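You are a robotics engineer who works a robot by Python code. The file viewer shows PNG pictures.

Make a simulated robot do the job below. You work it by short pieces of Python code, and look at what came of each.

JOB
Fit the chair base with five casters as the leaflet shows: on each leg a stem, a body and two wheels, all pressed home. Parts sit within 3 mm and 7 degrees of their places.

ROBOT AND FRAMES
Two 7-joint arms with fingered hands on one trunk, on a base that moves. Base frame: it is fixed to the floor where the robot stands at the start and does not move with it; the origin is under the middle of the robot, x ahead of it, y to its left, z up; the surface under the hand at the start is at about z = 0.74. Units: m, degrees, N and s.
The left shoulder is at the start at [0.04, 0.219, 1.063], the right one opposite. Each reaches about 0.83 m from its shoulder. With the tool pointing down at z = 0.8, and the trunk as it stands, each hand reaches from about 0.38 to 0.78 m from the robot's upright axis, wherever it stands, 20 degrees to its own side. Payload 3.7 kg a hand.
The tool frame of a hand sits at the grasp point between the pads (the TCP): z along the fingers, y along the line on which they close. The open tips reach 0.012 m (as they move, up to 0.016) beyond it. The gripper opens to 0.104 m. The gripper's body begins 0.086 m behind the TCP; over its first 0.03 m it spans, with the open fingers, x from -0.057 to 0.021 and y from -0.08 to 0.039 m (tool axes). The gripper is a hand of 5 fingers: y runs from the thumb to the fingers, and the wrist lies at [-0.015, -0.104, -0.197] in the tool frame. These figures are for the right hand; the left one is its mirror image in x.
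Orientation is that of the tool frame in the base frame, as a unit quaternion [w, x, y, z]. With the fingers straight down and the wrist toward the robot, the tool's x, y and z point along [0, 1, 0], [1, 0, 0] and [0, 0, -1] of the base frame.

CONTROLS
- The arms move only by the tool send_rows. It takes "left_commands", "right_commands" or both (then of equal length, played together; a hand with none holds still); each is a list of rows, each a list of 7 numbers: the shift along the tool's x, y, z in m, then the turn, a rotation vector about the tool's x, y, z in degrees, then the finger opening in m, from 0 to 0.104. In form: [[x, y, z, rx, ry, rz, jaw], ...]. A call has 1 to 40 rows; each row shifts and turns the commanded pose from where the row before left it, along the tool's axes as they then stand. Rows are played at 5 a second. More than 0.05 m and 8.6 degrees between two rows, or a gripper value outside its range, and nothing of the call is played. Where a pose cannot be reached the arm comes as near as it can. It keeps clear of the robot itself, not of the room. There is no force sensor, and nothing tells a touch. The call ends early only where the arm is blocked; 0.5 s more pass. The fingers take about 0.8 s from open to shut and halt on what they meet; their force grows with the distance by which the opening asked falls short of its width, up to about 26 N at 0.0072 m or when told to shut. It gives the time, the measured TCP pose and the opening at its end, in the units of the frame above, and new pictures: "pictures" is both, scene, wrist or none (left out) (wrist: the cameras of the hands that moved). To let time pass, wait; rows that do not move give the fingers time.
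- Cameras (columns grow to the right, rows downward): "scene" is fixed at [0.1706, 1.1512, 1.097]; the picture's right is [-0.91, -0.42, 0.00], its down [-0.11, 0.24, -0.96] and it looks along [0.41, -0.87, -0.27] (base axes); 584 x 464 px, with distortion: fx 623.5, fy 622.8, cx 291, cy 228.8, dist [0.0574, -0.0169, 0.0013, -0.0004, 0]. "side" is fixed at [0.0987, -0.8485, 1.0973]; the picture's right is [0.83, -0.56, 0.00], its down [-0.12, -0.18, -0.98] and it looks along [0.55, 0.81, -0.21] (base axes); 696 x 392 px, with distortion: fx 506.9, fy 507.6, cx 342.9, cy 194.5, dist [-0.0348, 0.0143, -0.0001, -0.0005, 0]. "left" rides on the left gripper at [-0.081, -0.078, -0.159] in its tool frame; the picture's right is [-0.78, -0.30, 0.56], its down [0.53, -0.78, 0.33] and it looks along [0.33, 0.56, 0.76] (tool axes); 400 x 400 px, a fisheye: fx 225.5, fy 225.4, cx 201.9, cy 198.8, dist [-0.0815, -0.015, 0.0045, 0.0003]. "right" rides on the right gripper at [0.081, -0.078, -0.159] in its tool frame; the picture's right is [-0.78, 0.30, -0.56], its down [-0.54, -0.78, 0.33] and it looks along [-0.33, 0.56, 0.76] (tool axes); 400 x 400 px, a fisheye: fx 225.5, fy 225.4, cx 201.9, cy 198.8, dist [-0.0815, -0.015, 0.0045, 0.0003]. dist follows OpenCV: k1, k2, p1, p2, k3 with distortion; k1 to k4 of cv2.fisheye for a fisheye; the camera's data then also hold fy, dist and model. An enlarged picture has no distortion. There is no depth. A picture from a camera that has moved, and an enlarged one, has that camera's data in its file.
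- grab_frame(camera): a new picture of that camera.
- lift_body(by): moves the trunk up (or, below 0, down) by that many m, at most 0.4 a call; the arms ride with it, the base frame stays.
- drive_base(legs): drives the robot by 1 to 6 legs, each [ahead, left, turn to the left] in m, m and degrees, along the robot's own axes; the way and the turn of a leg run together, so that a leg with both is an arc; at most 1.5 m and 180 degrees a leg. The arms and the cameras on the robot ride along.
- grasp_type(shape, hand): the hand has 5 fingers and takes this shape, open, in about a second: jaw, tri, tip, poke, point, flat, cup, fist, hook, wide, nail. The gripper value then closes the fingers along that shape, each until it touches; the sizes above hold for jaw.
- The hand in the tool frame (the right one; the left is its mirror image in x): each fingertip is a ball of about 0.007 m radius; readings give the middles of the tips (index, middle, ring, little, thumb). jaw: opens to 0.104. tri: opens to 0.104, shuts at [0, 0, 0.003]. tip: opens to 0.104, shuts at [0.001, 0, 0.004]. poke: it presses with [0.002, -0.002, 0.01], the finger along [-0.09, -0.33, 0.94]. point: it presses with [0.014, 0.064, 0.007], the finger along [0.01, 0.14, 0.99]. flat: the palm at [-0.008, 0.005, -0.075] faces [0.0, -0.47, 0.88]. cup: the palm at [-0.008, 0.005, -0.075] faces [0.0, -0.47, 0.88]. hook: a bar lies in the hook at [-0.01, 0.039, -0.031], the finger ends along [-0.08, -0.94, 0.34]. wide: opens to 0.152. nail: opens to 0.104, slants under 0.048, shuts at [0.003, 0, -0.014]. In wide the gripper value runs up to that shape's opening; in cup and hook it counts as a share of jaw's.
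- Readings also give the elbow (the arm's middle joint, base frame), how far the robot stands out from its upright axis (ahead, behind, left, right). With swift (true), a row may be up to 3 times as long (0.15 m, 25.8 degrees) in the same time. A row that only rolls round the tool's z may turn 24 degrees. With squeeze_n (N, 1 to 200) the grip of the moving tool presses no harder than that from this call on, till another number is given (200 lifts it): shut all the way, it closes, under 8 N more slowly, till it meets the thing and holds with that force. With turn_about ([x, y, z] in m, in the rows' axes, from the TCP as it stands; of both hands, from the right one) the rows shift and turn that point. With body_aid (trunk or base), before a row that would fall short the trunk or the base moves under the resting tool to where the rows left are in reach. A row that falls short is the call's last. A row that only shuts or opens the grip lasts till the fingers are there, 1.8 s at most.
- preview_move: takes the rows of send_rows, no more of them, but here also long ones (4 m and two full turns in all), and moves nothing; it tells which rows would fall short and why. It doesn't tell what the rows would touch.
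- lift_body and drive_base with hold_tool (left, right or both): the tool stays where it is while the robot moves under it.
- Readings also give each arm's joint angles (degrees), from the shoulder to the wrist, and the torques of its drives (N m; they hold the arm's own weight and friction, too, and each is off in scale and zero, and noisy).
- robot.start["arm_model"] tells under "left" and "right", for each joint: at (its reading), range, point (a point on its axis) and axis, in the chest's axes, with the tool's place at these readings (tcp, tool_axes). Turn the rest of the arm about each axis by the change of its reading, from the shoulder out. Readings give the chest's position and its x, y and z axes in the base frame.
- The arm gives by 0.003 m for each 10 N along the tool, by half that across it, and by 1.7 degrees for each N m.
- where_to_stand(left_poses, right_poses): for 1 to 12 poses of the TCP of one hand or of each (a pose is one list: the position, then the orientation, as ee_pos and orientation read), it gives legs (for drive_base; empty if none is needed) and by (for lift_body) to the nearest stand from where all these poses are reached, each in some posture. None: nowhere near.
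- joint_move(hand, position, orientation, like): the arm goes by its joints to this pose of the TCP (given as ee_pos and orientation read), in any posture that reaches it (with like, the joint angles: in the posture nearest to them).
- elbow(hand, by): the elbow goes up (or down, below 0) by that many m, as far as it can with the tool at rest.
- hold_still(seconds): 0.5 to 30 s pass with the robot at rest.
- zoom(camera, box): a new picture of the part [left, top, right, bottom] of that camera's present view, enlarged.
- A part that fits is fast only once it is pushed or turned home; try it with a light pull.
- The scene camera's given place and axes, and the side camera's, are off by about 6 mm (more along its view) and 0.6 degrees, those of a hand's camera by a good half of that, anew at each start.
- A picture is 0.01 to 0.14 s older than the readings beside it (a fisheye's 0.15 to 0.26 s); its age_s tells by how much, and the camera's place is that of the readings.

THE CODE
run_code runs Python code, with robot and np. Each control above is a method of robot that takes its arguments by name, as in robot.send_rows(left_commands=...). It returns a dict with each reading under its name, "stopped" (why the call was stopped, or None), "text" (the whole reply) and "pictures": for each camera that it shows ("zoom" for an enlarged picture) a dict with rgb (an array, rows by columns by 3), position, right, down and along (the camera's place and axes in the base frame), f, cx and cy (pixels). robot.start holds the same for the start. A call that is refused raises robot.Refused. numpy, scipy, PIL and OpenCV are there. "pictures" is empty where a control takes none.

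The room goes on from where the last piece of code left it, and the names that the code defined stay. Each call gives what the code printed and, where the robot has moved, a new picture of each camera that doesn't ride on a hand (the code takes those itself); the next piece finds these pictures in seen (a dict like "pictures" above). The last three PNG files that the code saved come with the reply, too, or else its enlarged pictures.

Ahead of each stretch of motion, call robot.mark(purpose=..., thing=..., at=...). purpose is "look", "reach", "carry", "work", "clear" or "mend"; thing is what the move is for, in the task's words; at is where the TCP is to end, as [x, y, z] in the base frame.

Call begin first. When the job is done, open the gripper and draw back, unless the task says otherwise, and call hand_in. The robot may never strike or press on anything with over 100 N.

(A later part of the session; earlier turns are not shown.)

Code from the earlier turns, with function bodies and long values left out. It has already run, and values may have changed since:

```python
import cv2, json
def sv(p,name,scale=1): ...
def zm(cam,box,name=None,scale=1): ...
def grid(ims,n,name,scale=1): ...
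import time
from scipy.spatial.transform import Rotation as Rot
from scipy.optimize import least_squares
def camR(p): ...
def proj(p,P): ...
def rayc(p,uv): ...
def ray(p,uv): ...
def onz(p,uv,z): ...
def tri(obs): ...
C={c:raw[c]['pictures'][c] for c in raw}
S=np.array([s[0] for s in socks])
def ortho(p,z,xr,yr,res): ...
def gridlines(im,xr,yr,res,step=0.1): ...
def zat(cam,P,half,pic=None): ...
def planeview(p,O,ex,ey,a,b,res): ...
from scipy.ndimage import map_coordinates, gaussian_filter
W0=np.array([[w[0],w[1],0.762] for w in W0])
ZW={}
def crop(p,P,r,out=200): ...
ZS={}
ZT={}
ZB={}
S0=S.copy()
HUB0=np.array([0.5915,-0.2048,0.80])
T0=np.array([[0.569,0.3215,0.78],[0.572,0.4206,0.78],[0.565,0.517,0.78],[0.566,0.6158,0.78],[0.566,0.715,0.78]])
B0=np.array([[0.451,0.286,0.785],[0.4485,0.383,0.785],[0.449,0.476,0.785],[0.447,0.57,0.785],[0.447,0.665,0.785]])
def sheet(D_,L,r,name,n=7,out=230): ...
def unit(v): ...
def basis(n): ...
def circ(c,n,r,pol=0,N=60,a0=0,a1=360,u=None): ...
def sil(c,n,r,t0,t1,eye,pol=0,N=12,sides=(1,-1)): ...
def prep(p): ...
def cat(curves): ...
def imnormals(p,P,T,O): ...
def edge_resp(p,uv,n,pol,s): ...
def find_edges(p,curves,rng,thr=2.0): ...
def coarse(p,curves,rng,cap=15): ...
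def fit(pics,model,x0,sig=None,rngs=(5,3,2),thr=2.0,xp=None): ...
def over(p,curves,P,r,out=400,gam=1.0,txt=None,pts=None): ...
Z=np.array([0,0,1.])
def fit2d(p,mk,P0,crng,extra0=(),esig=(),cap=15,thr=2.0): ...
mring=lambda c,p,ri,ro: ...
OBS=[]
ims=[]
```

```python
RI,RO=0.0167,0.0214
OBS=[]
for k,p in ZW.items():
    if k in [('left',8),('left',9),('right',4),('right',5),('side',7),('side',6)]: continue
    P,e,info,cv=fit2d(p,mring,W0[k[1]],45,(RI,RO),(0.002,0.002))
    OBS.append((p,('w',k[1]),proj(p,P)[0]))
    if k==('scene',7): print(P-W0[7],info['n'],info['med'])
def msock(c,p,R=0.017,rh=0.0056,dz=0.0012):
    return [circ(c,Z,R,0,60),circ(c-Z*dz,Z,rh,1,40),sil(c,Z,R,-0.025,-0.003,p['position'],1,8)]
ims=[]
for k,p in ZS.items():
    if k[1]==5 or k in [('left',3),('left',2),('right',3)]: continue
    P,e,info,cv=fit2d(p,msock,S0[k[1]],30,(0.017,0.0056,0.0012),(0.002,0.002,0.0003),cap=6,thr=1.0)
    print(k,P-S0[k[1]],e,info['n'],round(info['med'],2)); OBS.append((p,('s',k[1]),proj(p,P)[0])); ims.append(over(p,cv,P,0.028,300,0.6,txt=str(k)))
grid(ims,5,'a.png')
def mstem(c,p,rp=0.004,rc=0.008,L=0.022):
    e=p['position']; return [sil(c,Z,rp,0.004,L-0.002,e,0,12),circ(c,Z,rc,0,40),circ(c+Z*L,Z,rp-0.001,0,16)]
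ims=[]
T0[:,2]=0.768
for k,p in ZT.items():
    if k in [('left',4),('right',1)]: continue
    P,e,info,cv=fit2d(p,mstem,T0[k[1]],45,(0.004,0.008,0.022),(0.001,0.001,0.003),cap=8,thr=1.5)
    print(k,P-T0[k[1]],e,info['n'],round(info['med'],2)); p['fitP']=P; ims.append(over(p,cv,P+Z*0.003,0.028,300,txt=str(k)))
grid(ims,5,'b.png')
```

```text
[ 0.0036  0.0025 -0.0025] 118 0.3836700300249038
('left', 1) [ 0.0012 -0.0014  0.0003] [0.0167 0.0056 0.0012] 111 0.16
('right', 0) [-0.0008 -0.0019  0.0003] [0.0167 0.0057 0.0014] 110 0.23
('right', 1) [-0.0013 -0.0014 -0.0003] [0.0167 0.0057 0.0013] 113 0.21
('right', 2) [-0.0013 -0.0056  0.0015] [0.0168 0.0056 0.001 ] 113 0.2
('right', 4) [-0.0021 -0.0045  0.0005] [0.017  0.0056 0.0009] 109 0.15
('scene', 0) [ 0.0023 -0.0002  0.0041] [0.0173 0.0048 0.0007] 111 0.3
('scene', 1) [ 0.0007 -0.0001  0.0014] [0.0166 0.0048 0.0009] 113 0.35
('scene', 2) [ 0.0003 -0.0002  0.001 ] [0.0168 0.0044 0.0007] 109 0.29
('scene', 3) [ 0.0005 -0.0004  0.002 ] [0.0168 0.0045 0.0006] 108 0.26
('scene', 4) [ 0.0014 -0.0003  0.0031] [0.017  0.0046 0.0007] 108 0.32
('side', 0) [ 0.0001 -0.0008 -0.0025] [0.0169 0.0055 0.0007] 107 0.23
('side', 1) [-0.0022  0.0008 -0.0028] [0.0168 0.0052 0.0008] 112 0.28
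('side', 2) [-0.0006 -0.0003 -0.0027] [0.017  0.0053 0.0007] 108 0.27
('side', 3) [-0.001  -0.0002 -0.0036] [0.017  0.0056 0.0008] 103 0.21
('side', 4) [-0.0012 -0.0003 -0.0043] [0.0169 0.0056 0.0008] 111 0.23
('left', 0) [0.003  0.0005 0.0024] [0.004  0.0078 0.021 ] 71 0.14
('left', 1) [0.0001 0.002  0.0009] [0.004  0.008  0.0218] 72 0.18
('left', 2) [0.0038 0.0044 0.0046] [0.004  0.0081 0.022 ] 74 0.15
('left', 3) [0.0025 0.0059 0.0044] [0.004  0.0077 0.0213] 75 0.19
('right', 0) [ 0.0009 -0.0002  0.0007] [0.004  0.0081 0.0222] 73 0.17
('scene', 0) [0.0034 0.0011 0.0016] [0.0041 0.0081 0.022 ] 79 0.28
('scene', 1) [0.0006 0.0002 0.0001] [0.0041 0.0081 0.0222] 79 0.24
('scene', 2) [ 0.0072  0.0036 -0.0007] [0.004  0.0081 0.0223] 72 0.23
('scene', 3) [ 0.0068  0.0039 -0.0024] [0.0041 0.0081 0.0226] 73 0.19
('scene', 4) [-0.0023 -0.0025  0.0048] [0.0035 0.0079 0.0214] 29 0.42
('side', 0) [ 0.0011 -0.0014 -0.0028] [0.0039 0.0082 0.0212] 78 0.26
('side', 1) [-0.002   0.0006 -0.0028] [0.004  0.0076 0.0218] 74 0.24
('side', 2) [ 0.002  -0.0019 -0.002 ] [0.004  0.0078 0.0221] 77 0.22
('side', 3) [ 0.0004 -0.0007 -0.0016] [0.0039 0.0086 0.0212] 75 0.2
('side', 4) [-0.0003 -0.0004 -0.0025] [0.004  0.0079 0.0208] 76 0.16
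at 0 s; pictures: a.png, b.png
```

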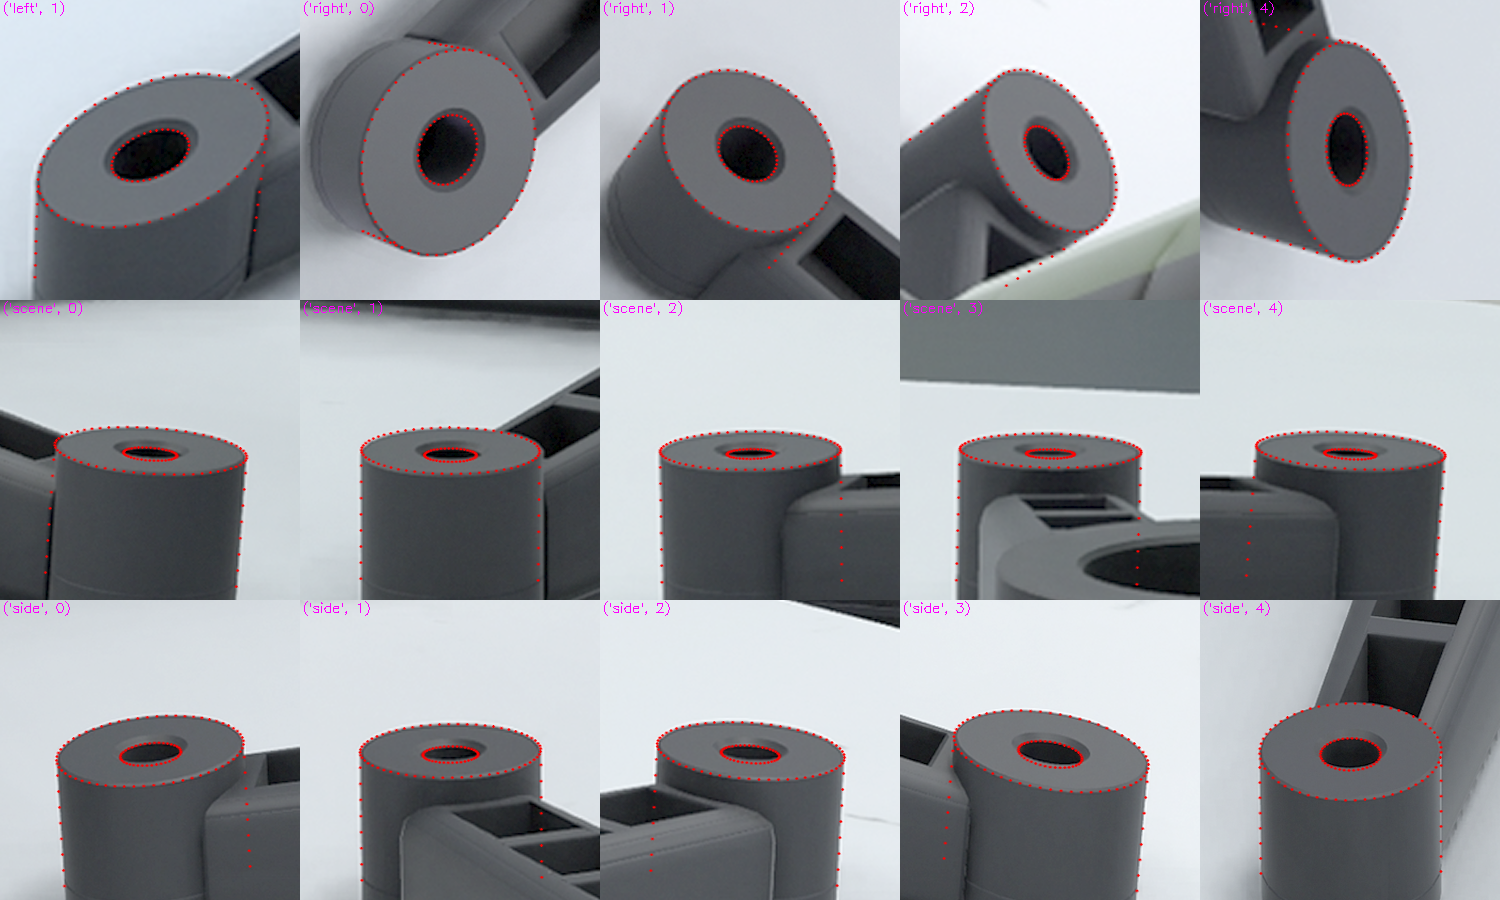

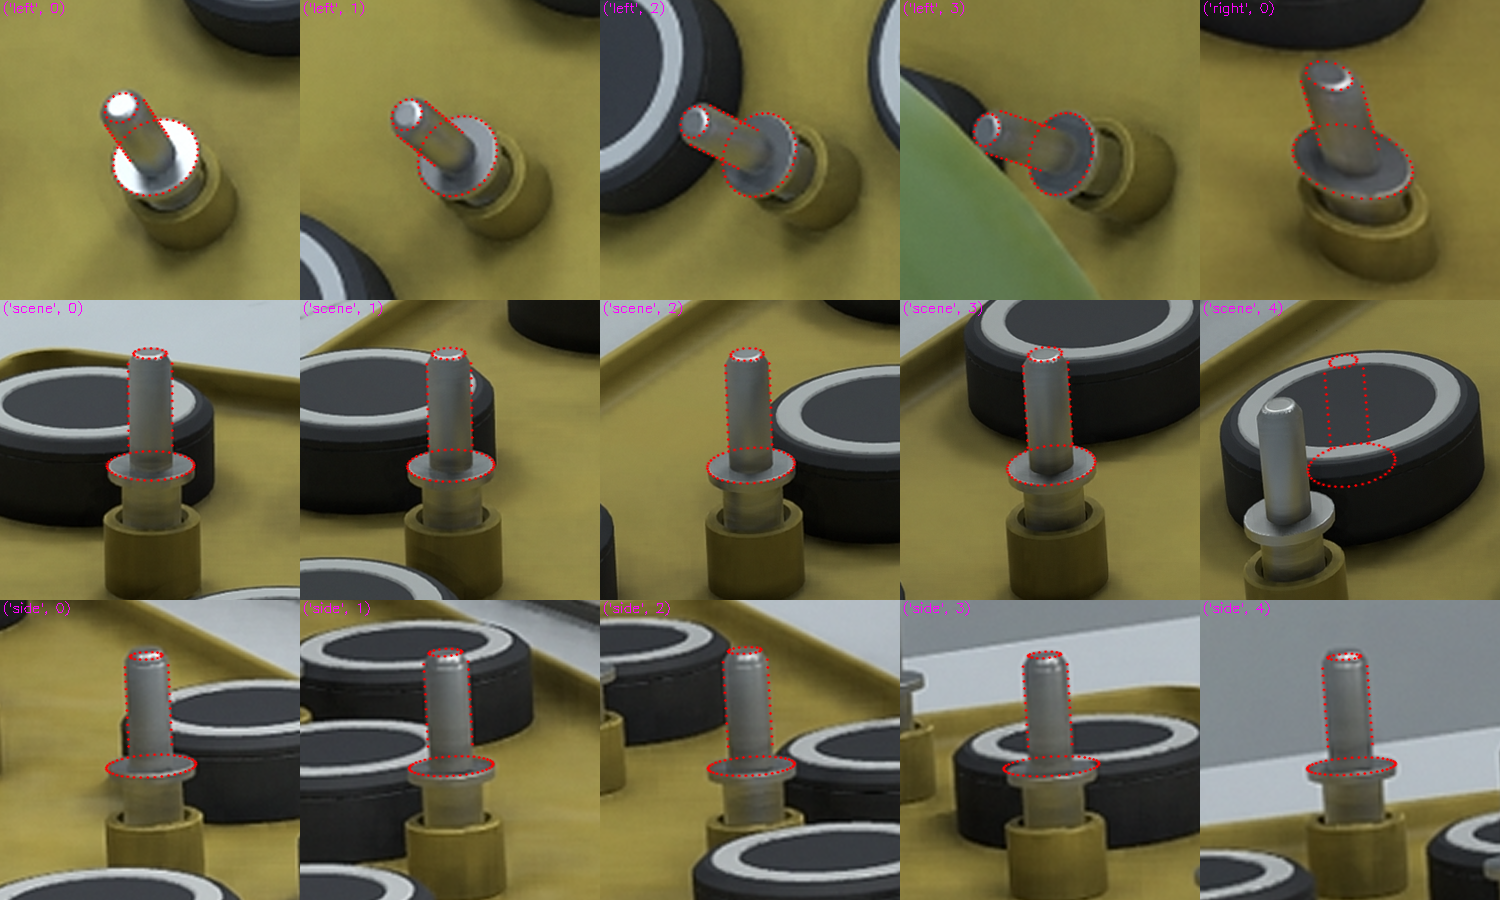

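```python
p=ZT['scene',4]; p['fitP']=fit2d(p,mstem,T0[4]+[0.009,0.004,-0.003],25,(0.004,0.008,0.022),(0.001,0.001,0.003),cap=8,thr=1.5)[0]
for k,p in ZT.items():
    if 'fitP' in p: OBS.append((p,('t',k[1]),proj(p,p['fitP'])[0]))
CAMS=['scene','side','left','right']
CAL={c:np.zeros(6) for c in CAMS}
def corr(p,c=None):
    """picture with corrected pose"""
    c=CAL[p['cam']] if c is None else c
    b=p.get('nom') or {k:p[k] for k in ('position','right','down','along')}
    R=camR(b); U,_,Vt=np.linalg.svd(R); R=U@Vt
    R2=R@Rot.from_rotvec(c[3:]).as_matrix(); q=dict(p); q['nom']=b
    q['position']=b['position']+R@c[:3]; q['right'],q['down'],q['along']=R2.T; return q
SIG={'scene':np.r_[.004,.004,.008,[np.radians(.4)]*3],'side':np.r_[.004,.004,.008,[np.radians(.4)]*3],'left':np.r_[[.002]*3,[np.radians(.22)]*3],'right':np.r_[[.002]*3,[np.radians(.22)]*3]}
def pts_of(x):
    d={}; 
    for i in range(10): d['w',i]=np.r_[x[2*i:2*i+2],x[20]]
    for i in range(5): d['t',i]=np.r_[x[21+2*i:23+2*i],x[31]]
    cx,cy,R,th,z=x[32:37]
    for i in range(5): a=th-i*2*np.pi/5; d['s',i]=np.array([cx+R*np.cos(a),cy+R*np.sin(a),z])
    return d
x0=np.r_[W0[:,:2].ravel(),0.762,T0[:,:2].ravel(),0.768,0.5915,-0.2048,0.2625,np.radians(151.7),0.775,np.zeros(24)]
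def bares(x,ret=False):
    d=pts_of(x); r=[]
    for p,k,uv in OBS:
        j=CAMS.index(p['cam']); q=corr(p,x[37+6*j:43+6*j]); X=(d[k]-q['position'])@q['along']
        r.append((proj(q,d[k])[0]-uv)*X/q['f']/0.00015)
    if ret: return np.array(r)*0.15
    return np.r_[np.ravel(r),np.concatenate([x[37+6*j:43+6*j]/SIG[c] for j,c in enumerate(CAMS)])]
o=least_squares(bares,x0,x_scale='jac',loss='soft_l1',f_scale=2)
XB=o.x; PT=pts_of(XB)
for j,c in enumerate(CAMS): CAL[c]=XB[37+6*j:43+6*j]; print(c,CAL[c][:3]*1000,np.degrees(CAL[c][3:]))
r=bares(XB,True); print('rms mm',np.sqrt((r**2).mean()),abs(r).max())
for k in PT: print(k,PT[k])
print(XB[32:37],np.degrees(XB[35])); print(np.sqrt(np.diag(np.linalg.inv(o.jac.T@o.jac)))[[0,1,20,32,33,34,35,36]])
```

```text
scene [1.3005 1.3859 3.47  ] [0.1191 0.0356 0.6247]
side [ 1.028  -4.119  -4.0158] [ 0.0584 -0.0189  0.1087]
left [-0.0836  0.0198 -0.4333] [-0.0631  0.0055  0.0902]
right [-0.8232 -0.1723  0.7157] [ 0.1706 -0.033   0.1951]
rms mm 0.0850231190386794 0.49020554419035695
('w', 0) [0.6073 0.2762 0.7639]
('w', 1) [0.5361 0.2626 0.7639]
('w', 2) [0.6141 0.3765 0.7639]
('w', 3) [0.5214 0.3743 0.7639]
('w', 4) [0.5677 0.4761 0.7639]
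('w', 5) [0.6103 0.553  0.7639]
('w', 6) [0.5021 0.4932 0.7639]
('w', 7) [0.5    0.5837 0.7639]
('w', 8) [0.593  0.6767 0.7639]
('w', 9) [0.5204 0.6776 0.7639]
('t', 0) [0.571  0.3222 0.7707]
('t', 1) [0.5703 0.4226 0.7707]
('t', 2) [0.5695 0.5227 0.7707]
('t', 3) [0.5689 0.6233 0.7707]
('t', 4) [0.5681 0.7234 0.7707]
('s', 0) [ 0.36   -0.0788  0.7767]
('s', 1) [0.6399 0.0523 0.7767]
('s', 2) [ 0.851  -0.1734  0.7767]
('s', 3) [ 0.7016 -0.4439  0.7767]
('s', 4) [ 0.3982 -0.3855  0.7767]
[ 0.5901 -0.2059  0.2629  2.6371  0.7767] 151.0929797981557
[0.0018 0.0016 0.0021 0.0018 0.0023 0.0011 0.0019 0.0021]
at 0 s; pictures: none, as the robot has not moved
```

```python
def bodyframe(yaw,rx=0,ry=0):
    R=Rot.from_rotvec([rx,ry,0]).as_matrix()@Rot.from_euler('z',yaw).as_matrix(); return R[:,0],R[:,1],R[:,2]  # trail, axle, up
def mbody(c,fr,p,G):
    t,a,u=fr; Rd,hd,La,off,rt,zb,ra=G; e=p['position']; sg=np.sign((e-c)@a)
    cv=[circ(c+sg*hd*a,a,Rd-0.0003,0,40,-100,100,t),circ(c-sg*(hd-0.0005)*a,a,Rd,0,40,-100,100,t),
        sil(c,a*sg,ra,hd+0.002,La-0.002,e,0,8),circ(c+sg*La*a,a,ra-0.0012,0,12),
        sil(c,-a*sg,ra,La-0.005,La-0.002,e,0,3),circ(c-sg*(La-0.0012)*a,a,ra,0,12),
        sil(c-off*t,u,rt,-zb+0.002,-0.02,e,0,10),circ(c-off*t-u*zb,u,rt,0,30),sil(c,a,Rd,-hd+.001,hd-.001,e,0,6)]
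    return cv
ZBc={k:corr(p) for k,p in ZB.items()}
def pxzoom(p,P,r,out,uv):
    u,v=proj(p,P)[0]; X=(np.array(P)-p['position'])@p['along']; s=out/(2*r*p['f']/X); return (np.array(uv)-out/2)/s+[u,v]
ims=[over(ZBc[k],None,B0[k[1]]+[0,0.005,-0.005],0.045,540,0.7,txt=str(k)) for k in [('left',0),('right',0),('scene',0),('side',0),('left',2),('scene',3)]]
grid(ims,3,'a.png')
```

```text
at 0 s; pictures: a.png
```

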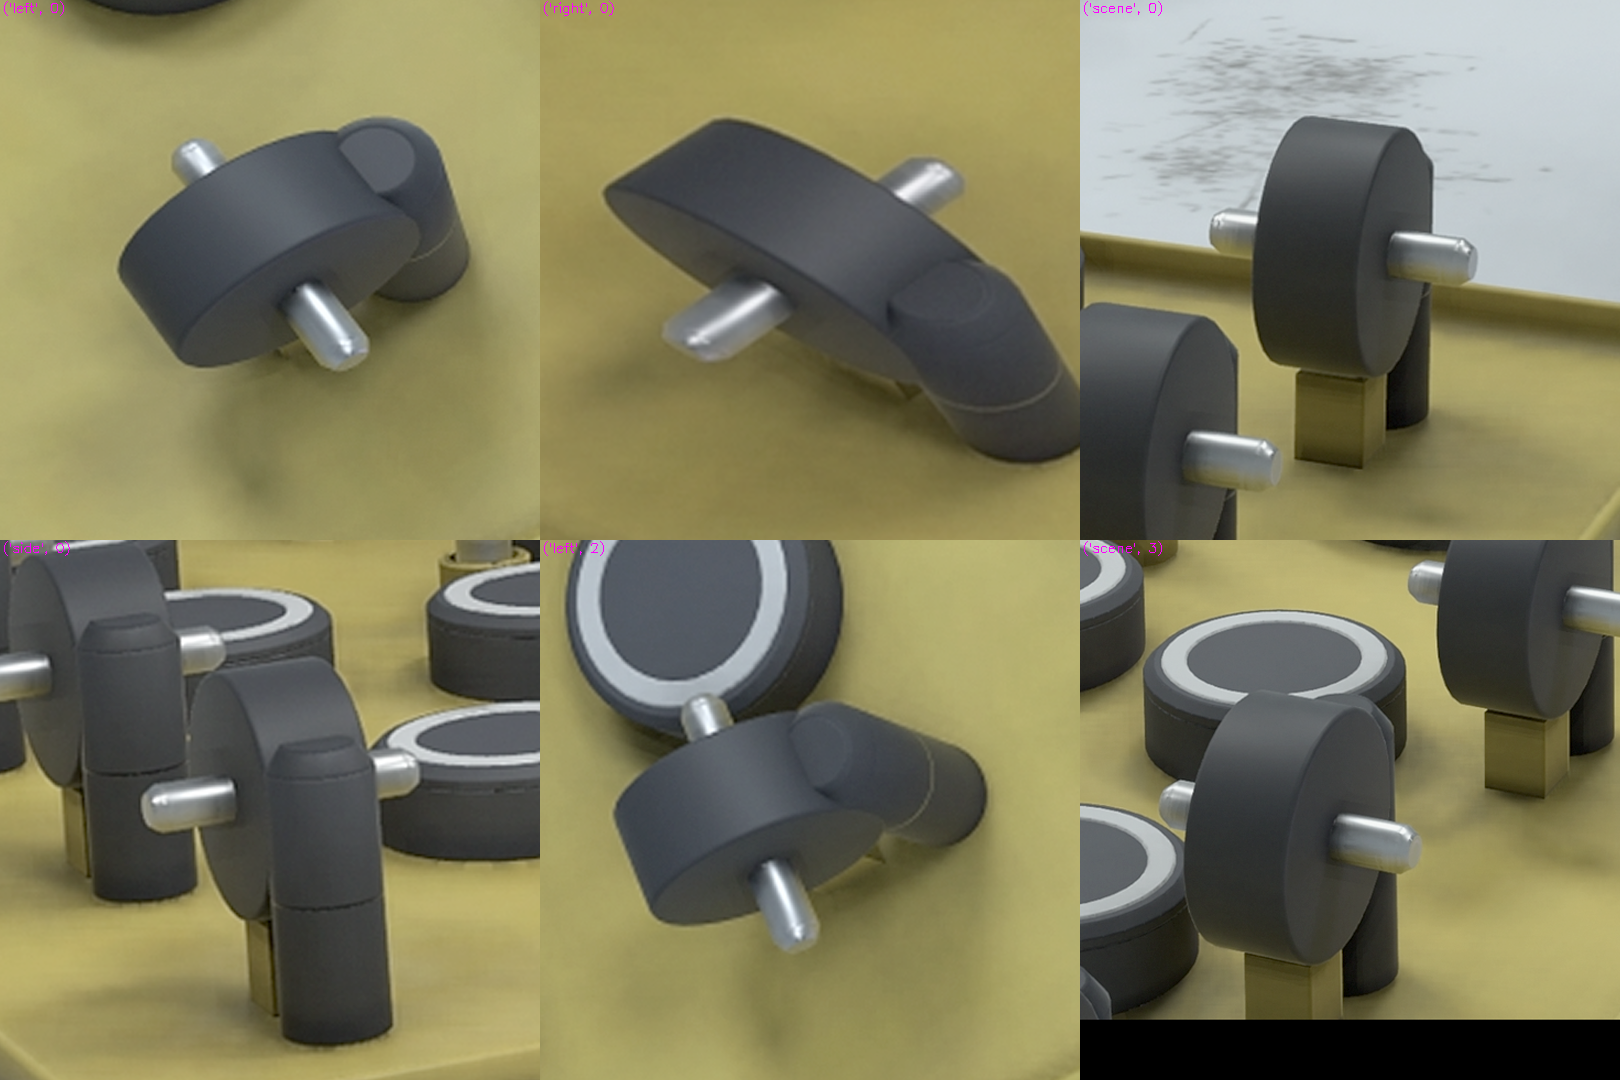

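```python
def T_(k,uv): return (ZBc[k],pxzoom(ZBc[k],B0[k[1]]+[0,0.005,-0.005],0.045,540,uv))
print('near tip',tri([T_(('left',0),(349,354)),T_(('scene',0),(392,265)),T_(('side',0),(148,270))]))
print('tube top',tri([T_(('left',0),(382,160)),T_(('right',0),(404,291)),T_(('side',0),(317,200))]))
print('tube bot',tri([T_(('side',0),(337,490)),T_(('right',0),(478,412))]))
```

```text
near tip (array([0.4308, 0.2896, 0.7835]), [0.0007127489097700849, 0.00044204483520250644, 0.0003523920704564032])
tube top (array([0.4528, 0.2692, 0.7966]), [0.000603181628929673, 0.0006039488785286529, 0.00012384420811381336])
tube bot (array([0.4539, 0.2716, 0.7463]), [0.0001719888171070166, 0.0001719888171069901])
at 0 s; pictures: none, as the robot has not moved
```

```python
def mbody(c,fr,p,G):
    t,a,u=fr; Rd,hd,La,off,rt,zb,ra=G; e=p['position']; sg=np.sign((e-c)@a)
    w=unit((e-c)-a*((e-c)@a))
    cv=[circ(c+sg*(hd-0.0004)*a,a*sg,Rd,0,30,100,260,w),circ(c-sg*(hd-0.0004)*a,a,Rd,0,30,-80,80,w),
        sil(c,a*sg,ra,hd+0.002,La-0.002,e,0,8),circ(c+sg*La*a,a,ra-0.0012,0,12),
        sil(c,-a*sg,ra,La-0.005,La-0.002,e,0,3),circ(c-sg*(La-0.0008)*a,a,ra-0.0005,0,8,-70,70,w),
        sil(c-off*t,u,rt,-zb+0.002,-0.02,e,0,10),circ(c-off*t-u*zb,u,rt,0,20,-85,85,e-c),sil(c,a,Rd,-hd+.001,hd-.001,e,0,6)]
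    return cv
G0=np.array([0.0215,0.009,0.023,0.0205,0.009,0.037,0.004])
pics=[ZBc[c,0] for c in ('left','right','scene','side')]
m=lambda x,p: mbody(x[:3],bodyframe(x[3]),p,x[4:])
x,info=fit(pics,m,np.r_[0.4538,0.2900,0.7835,np.radians(90.4),G0],np.r_[[0.003]*3,0.05,[0.002]*7],rngs=(8,5,3,2,2)); print(x,np.degrees(x[3]),info['n'],info['tot'],info['med'],info['sd'])
GB=x[4:].copy(); grid([over(p,m(x,p),x[:3]-Z*0.005,0.045,540,0.7) for p in pics],2,'a.png')
BD=[x[:4]]
ims=[]
for i in range(1,5):
    pics=[ZBc[c,i] for c in ('left','scene','side') if (c,i)!=('left',4)]
    g=BD[-1]+([-0.0007,0.093,0,0] if i==1 else np.r_[(BD[-1]-BD[-2])[:2],0,0])
    if i==1:
        sh,sc=coarse(pics[0],m(np.r_[g,GB],pics[0]),40,8); g[:3]=onz(pics[0],proj(pics[0],g[:3])[0]+sh,g[2])
    m2=lambda x,p: mbody(x[:3],bodyframe(x[3]),p,GB)
    y,info=fit(pics,m2,g,[0.003,0.003,0.001,0.05],rngs=(8,5,3,2,2)); BD.append(y); print(y,np.degrees(y[3]),info['n'],info['tot'],info['med'])
    ims+=[over(p,m2(y,p),y[:3]-Z*0.005,0.045,400,0.7) for p in pics]
grid(ims,4,'b.png')
```

```text
[0.4528 0.2899 0.7836 1.5784 0.0209 0.0091 0.0225 0.0206 0.0089 0.0365 0.004 ] 90.43836111681351 530 616 0.24939143226754384 [0.     0.     0.     0.0018 0.0001 0.     0.0001 0.0001 0.0001 0.0001 0.    ]
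[0.4521 0.3902 0.7836 1.5789] 90.4658393529662 384 462 0.25407839284233646
[0.4514 0.4904 0.7836 1.5797] 90.5130020761414 396 462 0.2791012396907888
[0.4506 0.5907 0.7836 1.5799] 90.5192398176267 334 462 0.2776060618102769
[0.4499 0.6909 0.7835 1.5795] 90.50064235013102 231 308 0.23217504448034043
at 0 s; pictures: a.png, b.png
```

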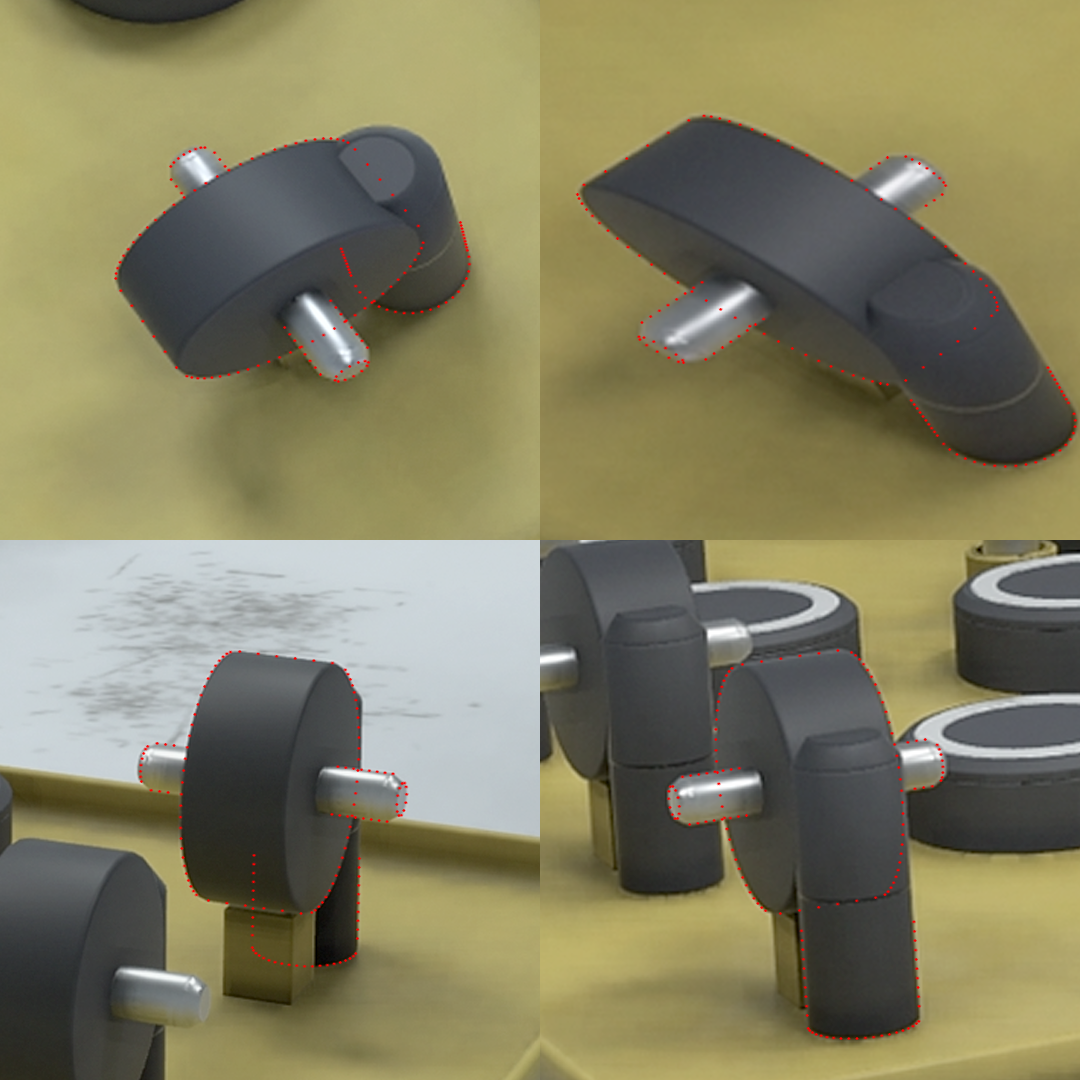

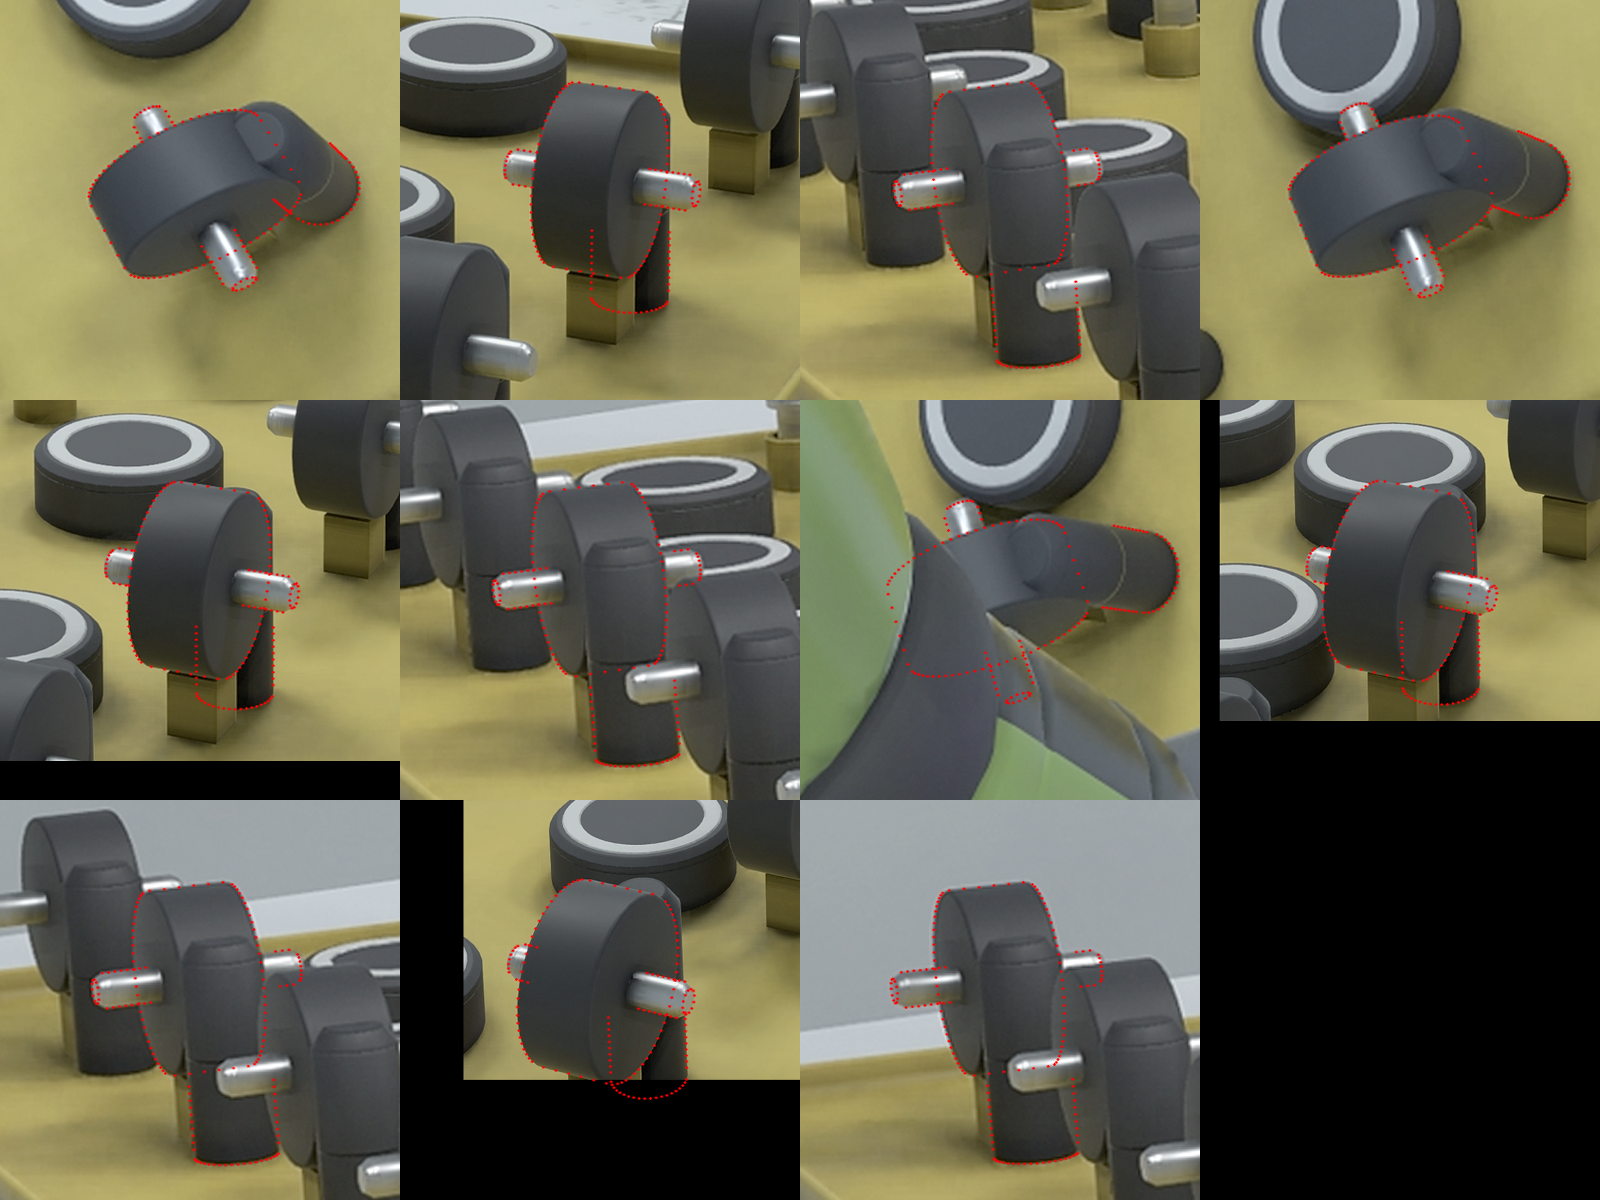

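```python
AM=robot.start['arm_model']
def rod(a,t):
    K=np.array([[0,-a[2],a[1]],[a[2],0,-a[0]],[-a[1],a[0],0]]); return np.eye(3)+np.sin(t)*K+(1-np.cos(t))*K@K
KIN={}
for h in AM:
    m_=AM[h]; Rt=np.array(m_['tool_axes']).T; U,_,Vt=np.linalg.svd(Rt)
    KIN[h]=dict(at=np.array(m_['at']),rg=np.array(m_['range']),pt=np.array(m_['point']),ax=unit(np.array(m_['axis'])),tcp=np.array(m_['tcp']),R=U@Vt)
def fk(h,q):
    k=KIN[h]; R=np.eye(3); t=np.zeros(3); P=[];A=[]
    for i in range(7):
        P.append(R@k['pt'][i]+t); A.append(R@k['ax'][i])
        Ri=rod(k['ax'][i],np.radians(q[i]-k['at'][i])); t=t+R@(k['pt'][i]-Ri@k['pt'][i]); R=R@Ri
    return R@k['tcp']+t,R@k['R'],np.array(P),np.array(A)
def ik(h,p,R,q0,it=60,null=0.15,marg=3):
    k=KIN[h]; q=np.array(q0,float); lo=k['rg'][:,0]+marg; hi=k['rg'][:,1]-marg; mid=(lo+hi)/2; hw=(hi-lo)/2
    for n in range(it):
        pp,RR,P,A=fk(h,q); e=np.r_[p-pp,0.3*Rot.from_matrix(R@RR.T).as_rotvec()]
        if np.linalg.norm(e)<2e-4 and n>it//4: break
        J=np.r_[np.cross(A,pp-P).T,0.3*A.T]; free=np.ones(7)
        for _ in range(3):
            Jf=J*free; Ji=Jf.T@np.linalg.inv(Jf@Jf.T+1e-4*np.eye(6)); dq=Ji@e
            if n<it//4: dq+=(np.eye(7)-Ji@Jf)@(-null*free*((q-mid)/hw)**5)
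            dq=np.degrees(dq); dq*=min(1,20/max(abs(dq).max(),1e-9)); bad=((q+dq<lo)&(q<=lo+1e-6))|((q+dq>hi)&(q>=hi-1e-6))
            if not (bad&(free>0)).any(): break
            free[bad]=0
        q=np.clip(q+dq,lo,hi)
    pp,RR,P,A=fk(h,q); e=np.r_[p-pp,0.3*Rot.from_matrix(R@RR.T).as_rotvec()]
    return q,np.linalg.norm(e),P
for h in KIN:
    p_,R_,P,A=fk(h,KIN[h]['at']); print(h,np.linalg.norm(P[3]-P[1]),np.linalg.norm(P[5]-P[3]),R_.T@(P[5]-p_),R_.T@A[6])
    q=KIN[h]['at'].copy(); 
    print([ (a,round(float(np.linalg.norm(np.subtract(*fk(h,np.r_[q[:3],a,q[4:]])[2][[5,1]]))),3)) for a in (2,10,20,30,45,60,90,120,144)])
    print(fk(h,np.zeros(7))[2])
def Rdown(psi,tilt=0,lean=0):
    a=np.radians(psi); y=np.array([np.cos(a),np.sin(a),0]); z=-Z; R=np.array([np.cross(y,z),y,z]).T
    return R@Rot.from_euler('x',tilt,degrees=True).as_matrix()@Rot.from_euler('y',lean,degrees=True).as_matrix()
def quat(R): q=Rot.from_matrix(R).as_quat(); return [float(q[3]),*map(float,q[:3])]
def Rq(q): return Rot.from_quat([q[1],q[2],q[3],q[0]]).as_matrix()
def Rhor(az,roll=0):
    a=np.radians(az); z=np.array([np.cos(a),np.sin(a),0]); y=-Z; R=np.array([np.cross(y,z),y,z]).T
    return R@Rot.from_euler('z',roll,degrees=True).as_matrix()
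TH=np.degrees(XB[35])-72*np.arange(5); print(TH)
AX=[PT['s',i]+0.0205*np.array([np.cos(np.radians(TH[i])),np.sin(np.radians(TH[i])),0])+Z*0.0385 for i in range(5)]
def pose(p,R): return [*map(float,p),*quat(R)]
for i in range(5):
    for s in (90,-90):
        az=(TH[i]+s+180)%360-180; R=Rhor(az); p=AX[i]-0.025*R[:,2]
        for h in ('left','right'):
            try:
                r=robot.where_to_stand(**{h+'_poses':[pose(p,R)]}); print('ABCDE'[i],round(az),h,r['text'].replace('\n',' | '))
            except Exception as e: print(i,az,h,e)
```

```text
left 0.3179007706816704 0.29348909690140107 [ 0.015  -0.1044 -0.1972] [-0.     -0.6019 -0.7986]
[(2, 0.611), (10, 0.611), (20, 0.608), (30, 0.6), (45, 0.579), (60, 0.548), (90, 0.46), (120, 0.34), (144, 0.228)]
[[ 0.0391  0.1487  0.0009]
 [ 0.0391  0.2172  0.001 ]
 [ 0.0392  0.2174 -0.0942]
 [ 0.0593  0.2178 -0.3163]
 [ 0.0395  0.2179 -0.41  ]
 [ 0.0397  0.2183 -0.6091]
 [ 0.0398  0.2184 -0.6641]]
right 0.3178567287316724 0.2935142074925846 [-0.015  -0.1044 -0.1973] [-0.      0.6018  0.7986]
[(2, 0.611), (10, 0.611), (20, 0.608), (30, 0.6), (45, 0.579), (60, 0.548), (90, 0.46), (120, 0.34), (144, 0.228)]
[[ 0.0391 -0.1525  0.0003]
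 [ 0.0391 -0.221   0.0002]
 [ 0.0393 -0.2209 -0.0951]
 [ 0.0594 -0.2205 -0.317 ]
 [ 0.0395 -0.2202 -0.4107]
 [ 0.0397 -0.2198 -0.6099]
 [ 0.0398 -0.2198 -0.6649]]
[ 151.093   79.093    7.093  -64.907 -136.907]
A -119 left legs: [] | by: 0.0
A -119 right legs: [[0.075, 0.075, 0.0]] | by: 0.0
A 61 left legs: [[0.0, -0.15, 0.0]] | by: 0.0
A 61 right legs: [] | by: 0.0
B 169 left legs: [[0.375, -0.225, 0.0]] | by: 0.0
B 169 right legs: [[0.3, 0.15, 0.0], [0.0, 0.0, 15.0]] | by: 0.0
B -11 left legs: [] | by: 0.0
B -11 right legs: [[0.075, 0.0, 0.0]] | by: 0.0
C 97 left legs: [[0.225, -0.375, 0.0], [0.0, 0.0, -60.0]] | by: 0.0
C 97 right legs: [[0.375, -0.225, 0.0]] | by: 0.0
C -83 left legs: [[0.3, 0.0, 0.0], [0.0, 0.0, -15.0]] | by: 0.0
C -83 right legs: [[0.3, 0.225, 0.0], [0.0, 0.0, 15.0]] | by: 0.0
D 25 left legs: [[0.225, -0.375, 0.0]] | by: -0.1
D 25 right legs: [[0.075, -0.075, 0.0]] | by: 0.0
D -155 left legs: [[0.225, -0.375, 0.0], [0.0, 0.0, -60.0]] | by: 0.0
D -155 right legs: [[0.375, -0.15, 0.0], [0.0, 0.0, 15.0]] | by: 0.0
E -47 left legs: [[0.0, -0.075, 0.0]] | by: 0.0
E -47 right legs: [] | by: 0.0
E 133 left legs: [[0.225, -0.375, 0.0], [0.0, 0.0, -15.0]] | by: 0.0
E 133 right legs: [[0.075, -0.15, 0.0]] | by: 0.0
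at 0 s; pictures: scene, side
```

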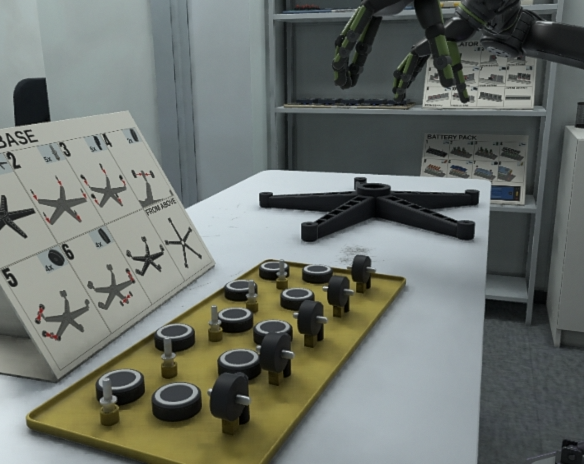

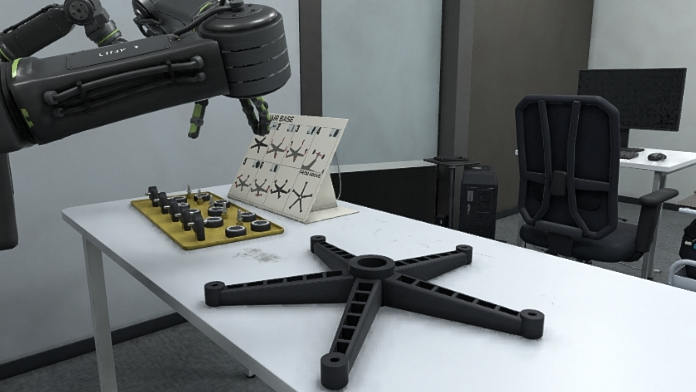

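```python
def edge_d(x,y): return (0.305-0.117*y-x)/1.007
def tochest(st,p,R):
    x,y,hd,lz=st; Rc=Rot.from_euler('z',hd,degrees=True).as_matrix(); o=np.array([x,y+0.002,1.0615+lz]); return Rc.T@(p-o),Rc.T@R,Rc,o
SH={'left':np.array([0.0391,0.2172,0.001]),'right':np.array([0.0391,-0.221,0.0002])}
def wrist(h,p,R): return p+R@np.array([0.015 if h=='left' else -0.015,-0.1044,-0.1972])
import itertools
for i in range(5):
    out=[]
    for d in (0.3,0.25,0.2,0.15,0.1,0.05):
        best=None
        ys=np.arange(-0.7,0.4,0.025); hds=np.arange(-60,50,5); 
        Y,HD=np.meshgrid(ys,hds); X=0.305-0.117*Y-1.007*d
        for sgn in (1,-1):
            m=[]
            for h,s in (('left',sgn),('right',-sgn)):
                sx=X+np.cos(np.radians(HD))*SH[h][0]-np.sin(np.radians(HD))*SH[h][1]; sy=Y+np.sin(np.radians(HD))*SH[h][0]+np.cos(np.radians(HD))*SH[h][1]
                dd=[]
                for roll in (-45,-20,0,20,45):
                    R=Rhor(TH[i]+90*s,roll); w=wrist(h,AX[i]-0.045*R[:,2],R); dd.append(np.sqrt((sx-w[0])**2+(sy-w[1])**2+(1.06-w[2])**2))
                m.append(np.min(dd,0))
            M=np.maximum(*m)+0.0005*abs(HD+-6.7); k=np.unravel_index(M.argmin(),M.shape)
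            if best is None or M[k]<best[0]: best=(round(M[k],3),sgn,round(X[k],2),round(Y[k],2),HD[k],round(m[0][k],3),round(m[1][k],3))
        print('ABCDE'[i],d,[float(b) for b in best])
grid([zm('side',[0,60,160,392]),zm('side',[0,120,120,280])],2,'a.png')
```

```text
A 0.3 [0.32, 1.0, 0.0, 0.0, -30.0, 0.301, 0.29]
A 0.25 [0.281, 1.0, 0.05, 0.0, -30.0, 0.263, 0.254]
A 0.2 [0.245, 1.0, 0.11, -0.02, -30.0, 0.227, 0.216]
A 0.15 [0.211, 1.0, 0.16, -0.02, -30.0, 0.193, 0.184]
A 0.1 [0.186, 1.0, 0.21, -0.02, -30.0, 0.167, 0.161]
A 0.05 [0.167, 1.0, 0.26, -0.02, -30.0, 0.148, 0.149]
B 0.3 [0.698, 1.0, 0.02, -0.12, -60.0, 0.664, 0.658]
B 0.25 [0.65, 1.0, 0.07, -0.12, -60.0, 0.616, 0.616]
B 0.2 [0.603, 1.0, 0.12, -0.1, -60.0, 0.57, 0.565]
B 0.15 [0.559, 1.0, 0.17, -0.1, -60.0, 0.522, 0.526]
B 0.1 [0.511, 1.0, 0.21, -0.07, -60.0, 0.478, 0.475]
B 0.05 [0.467, 1.0, 0.26, -0.05, -60.0, 0.434, 0.426]
C 0.3 [0.751, -1.0, 0.04, -0.3, 5.0, 0.736, 0.75]
C 0.25 [0.702, -1.0, 0.09, -0.27, 5.0, 0.687, 0.701]
C 0.2 [0.654, -1.0, 0.14, -0.27, 5.0, 0.639, 0.653]
C 0.15 [0.606, -1.0, 0.19, -0.27, 5.0, 0.592, 0.605]
C 0.1 [0.559, -1.0, 0.24, -0.27, 5.0, 0.545, 0.558]
C 0.05 [0.512, -1.0, 0.28, -0.25, 5.0, 0.497, 0.511]
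D 0.3 [0.696, -1.0, 0.05, -0.42, -60.0, 0.662, 0.608]
D 0.25 [0.648, -1.0, 0.1, -0.42, -60.0, 0.615, 0.56]
D 0.2 [0.6, -1.0, 0.15, -0.42, -60.0, 0.567, 0.514]
D 0.15 [0.553, -1.0, 0.2, -0.42, -60.0, 0.52, 0.466]
D 0.1 [0.506, -1.0, 0.26, -0.45, -60.0, 0.473, 0.42]
D 0.05 [0.459, -1.0, 0.3, -0.42, -60.0, 0.426, 0.373]
E 0.3 [0.32, 1.0, 0.06, -0.52, 45.0, 0.291, 0.301]
E 0.25 [0.282, 1.0, 0.11, -0.52, 45.0, 0.255, 0.262]
E 0.2 [0.245, 1.0, 0.16, -0.5, 45.0, 0.219, 0.226]
E 0.15 [0.211, 1.0, 0.21, -0.5, 45.0, 0.19, 0.192]
E 0.1 [0.186, 1.0, 0.26, -0.47, 45.0, 0.163, 0.167]
E 0.05 [0.167, 1.0, 0.31, -0.45, 45.0, 0.147, 0.148]
at 0 s; pictures: a.png
```

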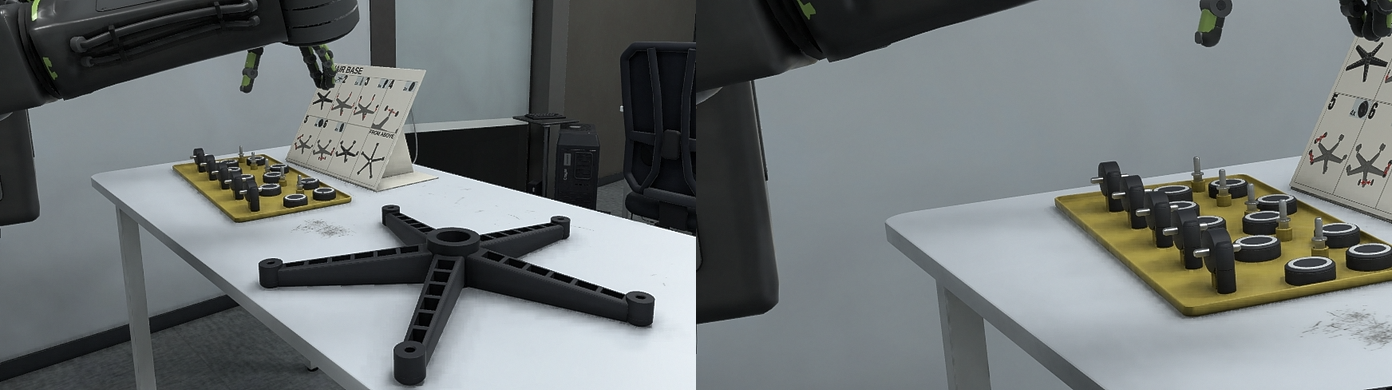

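```python
from scipy.spatial.transform import Slerp
def pathik(h,st,q,poses,step=0.06,astep=15):
    p0,R0,_,_=fk(h,q); worst=0
    for p,R in poses:
        p1,R1,_,_=tochest(st,p,R); rv=Rot.from_matrix(R1@R0.T).as_rotvec()
        n=int(max(np.linalg.norm(p1-p0)/step,np.degrees(np.linalg.norm(rv))/astep))+1
        for k in range(1,n+1):
            q,e,P=ik(h,p0+(p1-p0)*k/n,Rot.from_rotvec(rv*k/n).as_matrix()@R0,q,it=16); worst=max(worst,e)
        p0,R0=p1,R1
    return q,e,worst,P
def margin(h,q): rg=KIN[h]['rg']; return np.minimum(q-rg[:,0],rg[:,1]-q)
Q0={h:KIN[h]['at'].copy() for h in KIN}
def psirange(h,st,p):
    s0=40 if h=='right' else -20
    base=np.degrees(np.arctan2(*(p-tochest(st,p,np.eye(3))[3]-tochest(st,p,np.eye(3))[2]@SH[h])[[1,0]])); base=round(base/15)*15
    q,e,w,P=pathik(h,st,Q0[h],[(p,Rdown(base))]); res={}
    for sg in (1,-1):
        qq=q.copy()
        for k in range(0,16):
            psi=base+sg*15*k; qq,e,w,P=pathik(h,st,qq,[(p,Rdown(psi))],astep=16)
            if e>1e-3 or margin(h,qq)[3]<18: break
            res[psi]=1
    return (min(res),max(res)) if res else None
t0=time.time()
for st in [(0.15,0.15,-6.7,0),(0.15,0.15,6.7,0)]:
    print(st,edge_d(*st[:2]))
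    for h,L in (('right',[('t',0),('t',1),('t',2),('b',0),('b',1),('b',2),('s',2),('s',3),('s',4),('s',1)]),('left',[('t',3),('t',4),('b',3),('b',4),('s',0),('s',1),('s',2)])):
        print(h,[(k,psirange(h,st,(BD[k[1]][:3] if k[0]=='b' else PT[k])+Z*(0.012 if k[0]!='s' else 0.04))) for k in L])
print(time.time()-t0)
```

```text
(0.15, 0.15, -6.7, 0) 0.1364945382323734
right [(('t', 0), (0, 60)), (('t', 1), None), (('t', 2), None), (('b', 0), (0, 90)), (('b', 1), (45, 75)), (('b', 2), None), (('s', 2), (-45, -15)), (('s', 3), (-90, -30)), (('s', 4), None), (('s', 1), (-210, 45))]
left [(('t', 3), (-165, 135)), (('t', 4), (-90, 195)), (('b', 3), None), (('b', 4), None), (('s', 0), None), (('s', 1), None), (('s', 2), None)]
(0.15, 0.15, 6.7, 0) 0.1364945382323734
right [(('t', 0), (-45, 75)), (('t', 1), (15, 75)), (('t', 2), None), (('b', 0), (-45, 90)), (('b', 1), (15, 90)), (('b', 2), None), (('s', 2), (-75, 0)), (('s', 3), (-120, -30)), (('s', 4), None), (('s', 1), (-210, 45))]
left [(('t', 3), (-165, 165)), (('t', 4), (-75, 165)), (('b', 3), None), (('b', 4), (-165, 150)), (('s', 0), None), (('s', 1), None), (('s', 2), None)]
3.9455068111419678
at 0 s; pictures: none, as the robot has not moved
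```

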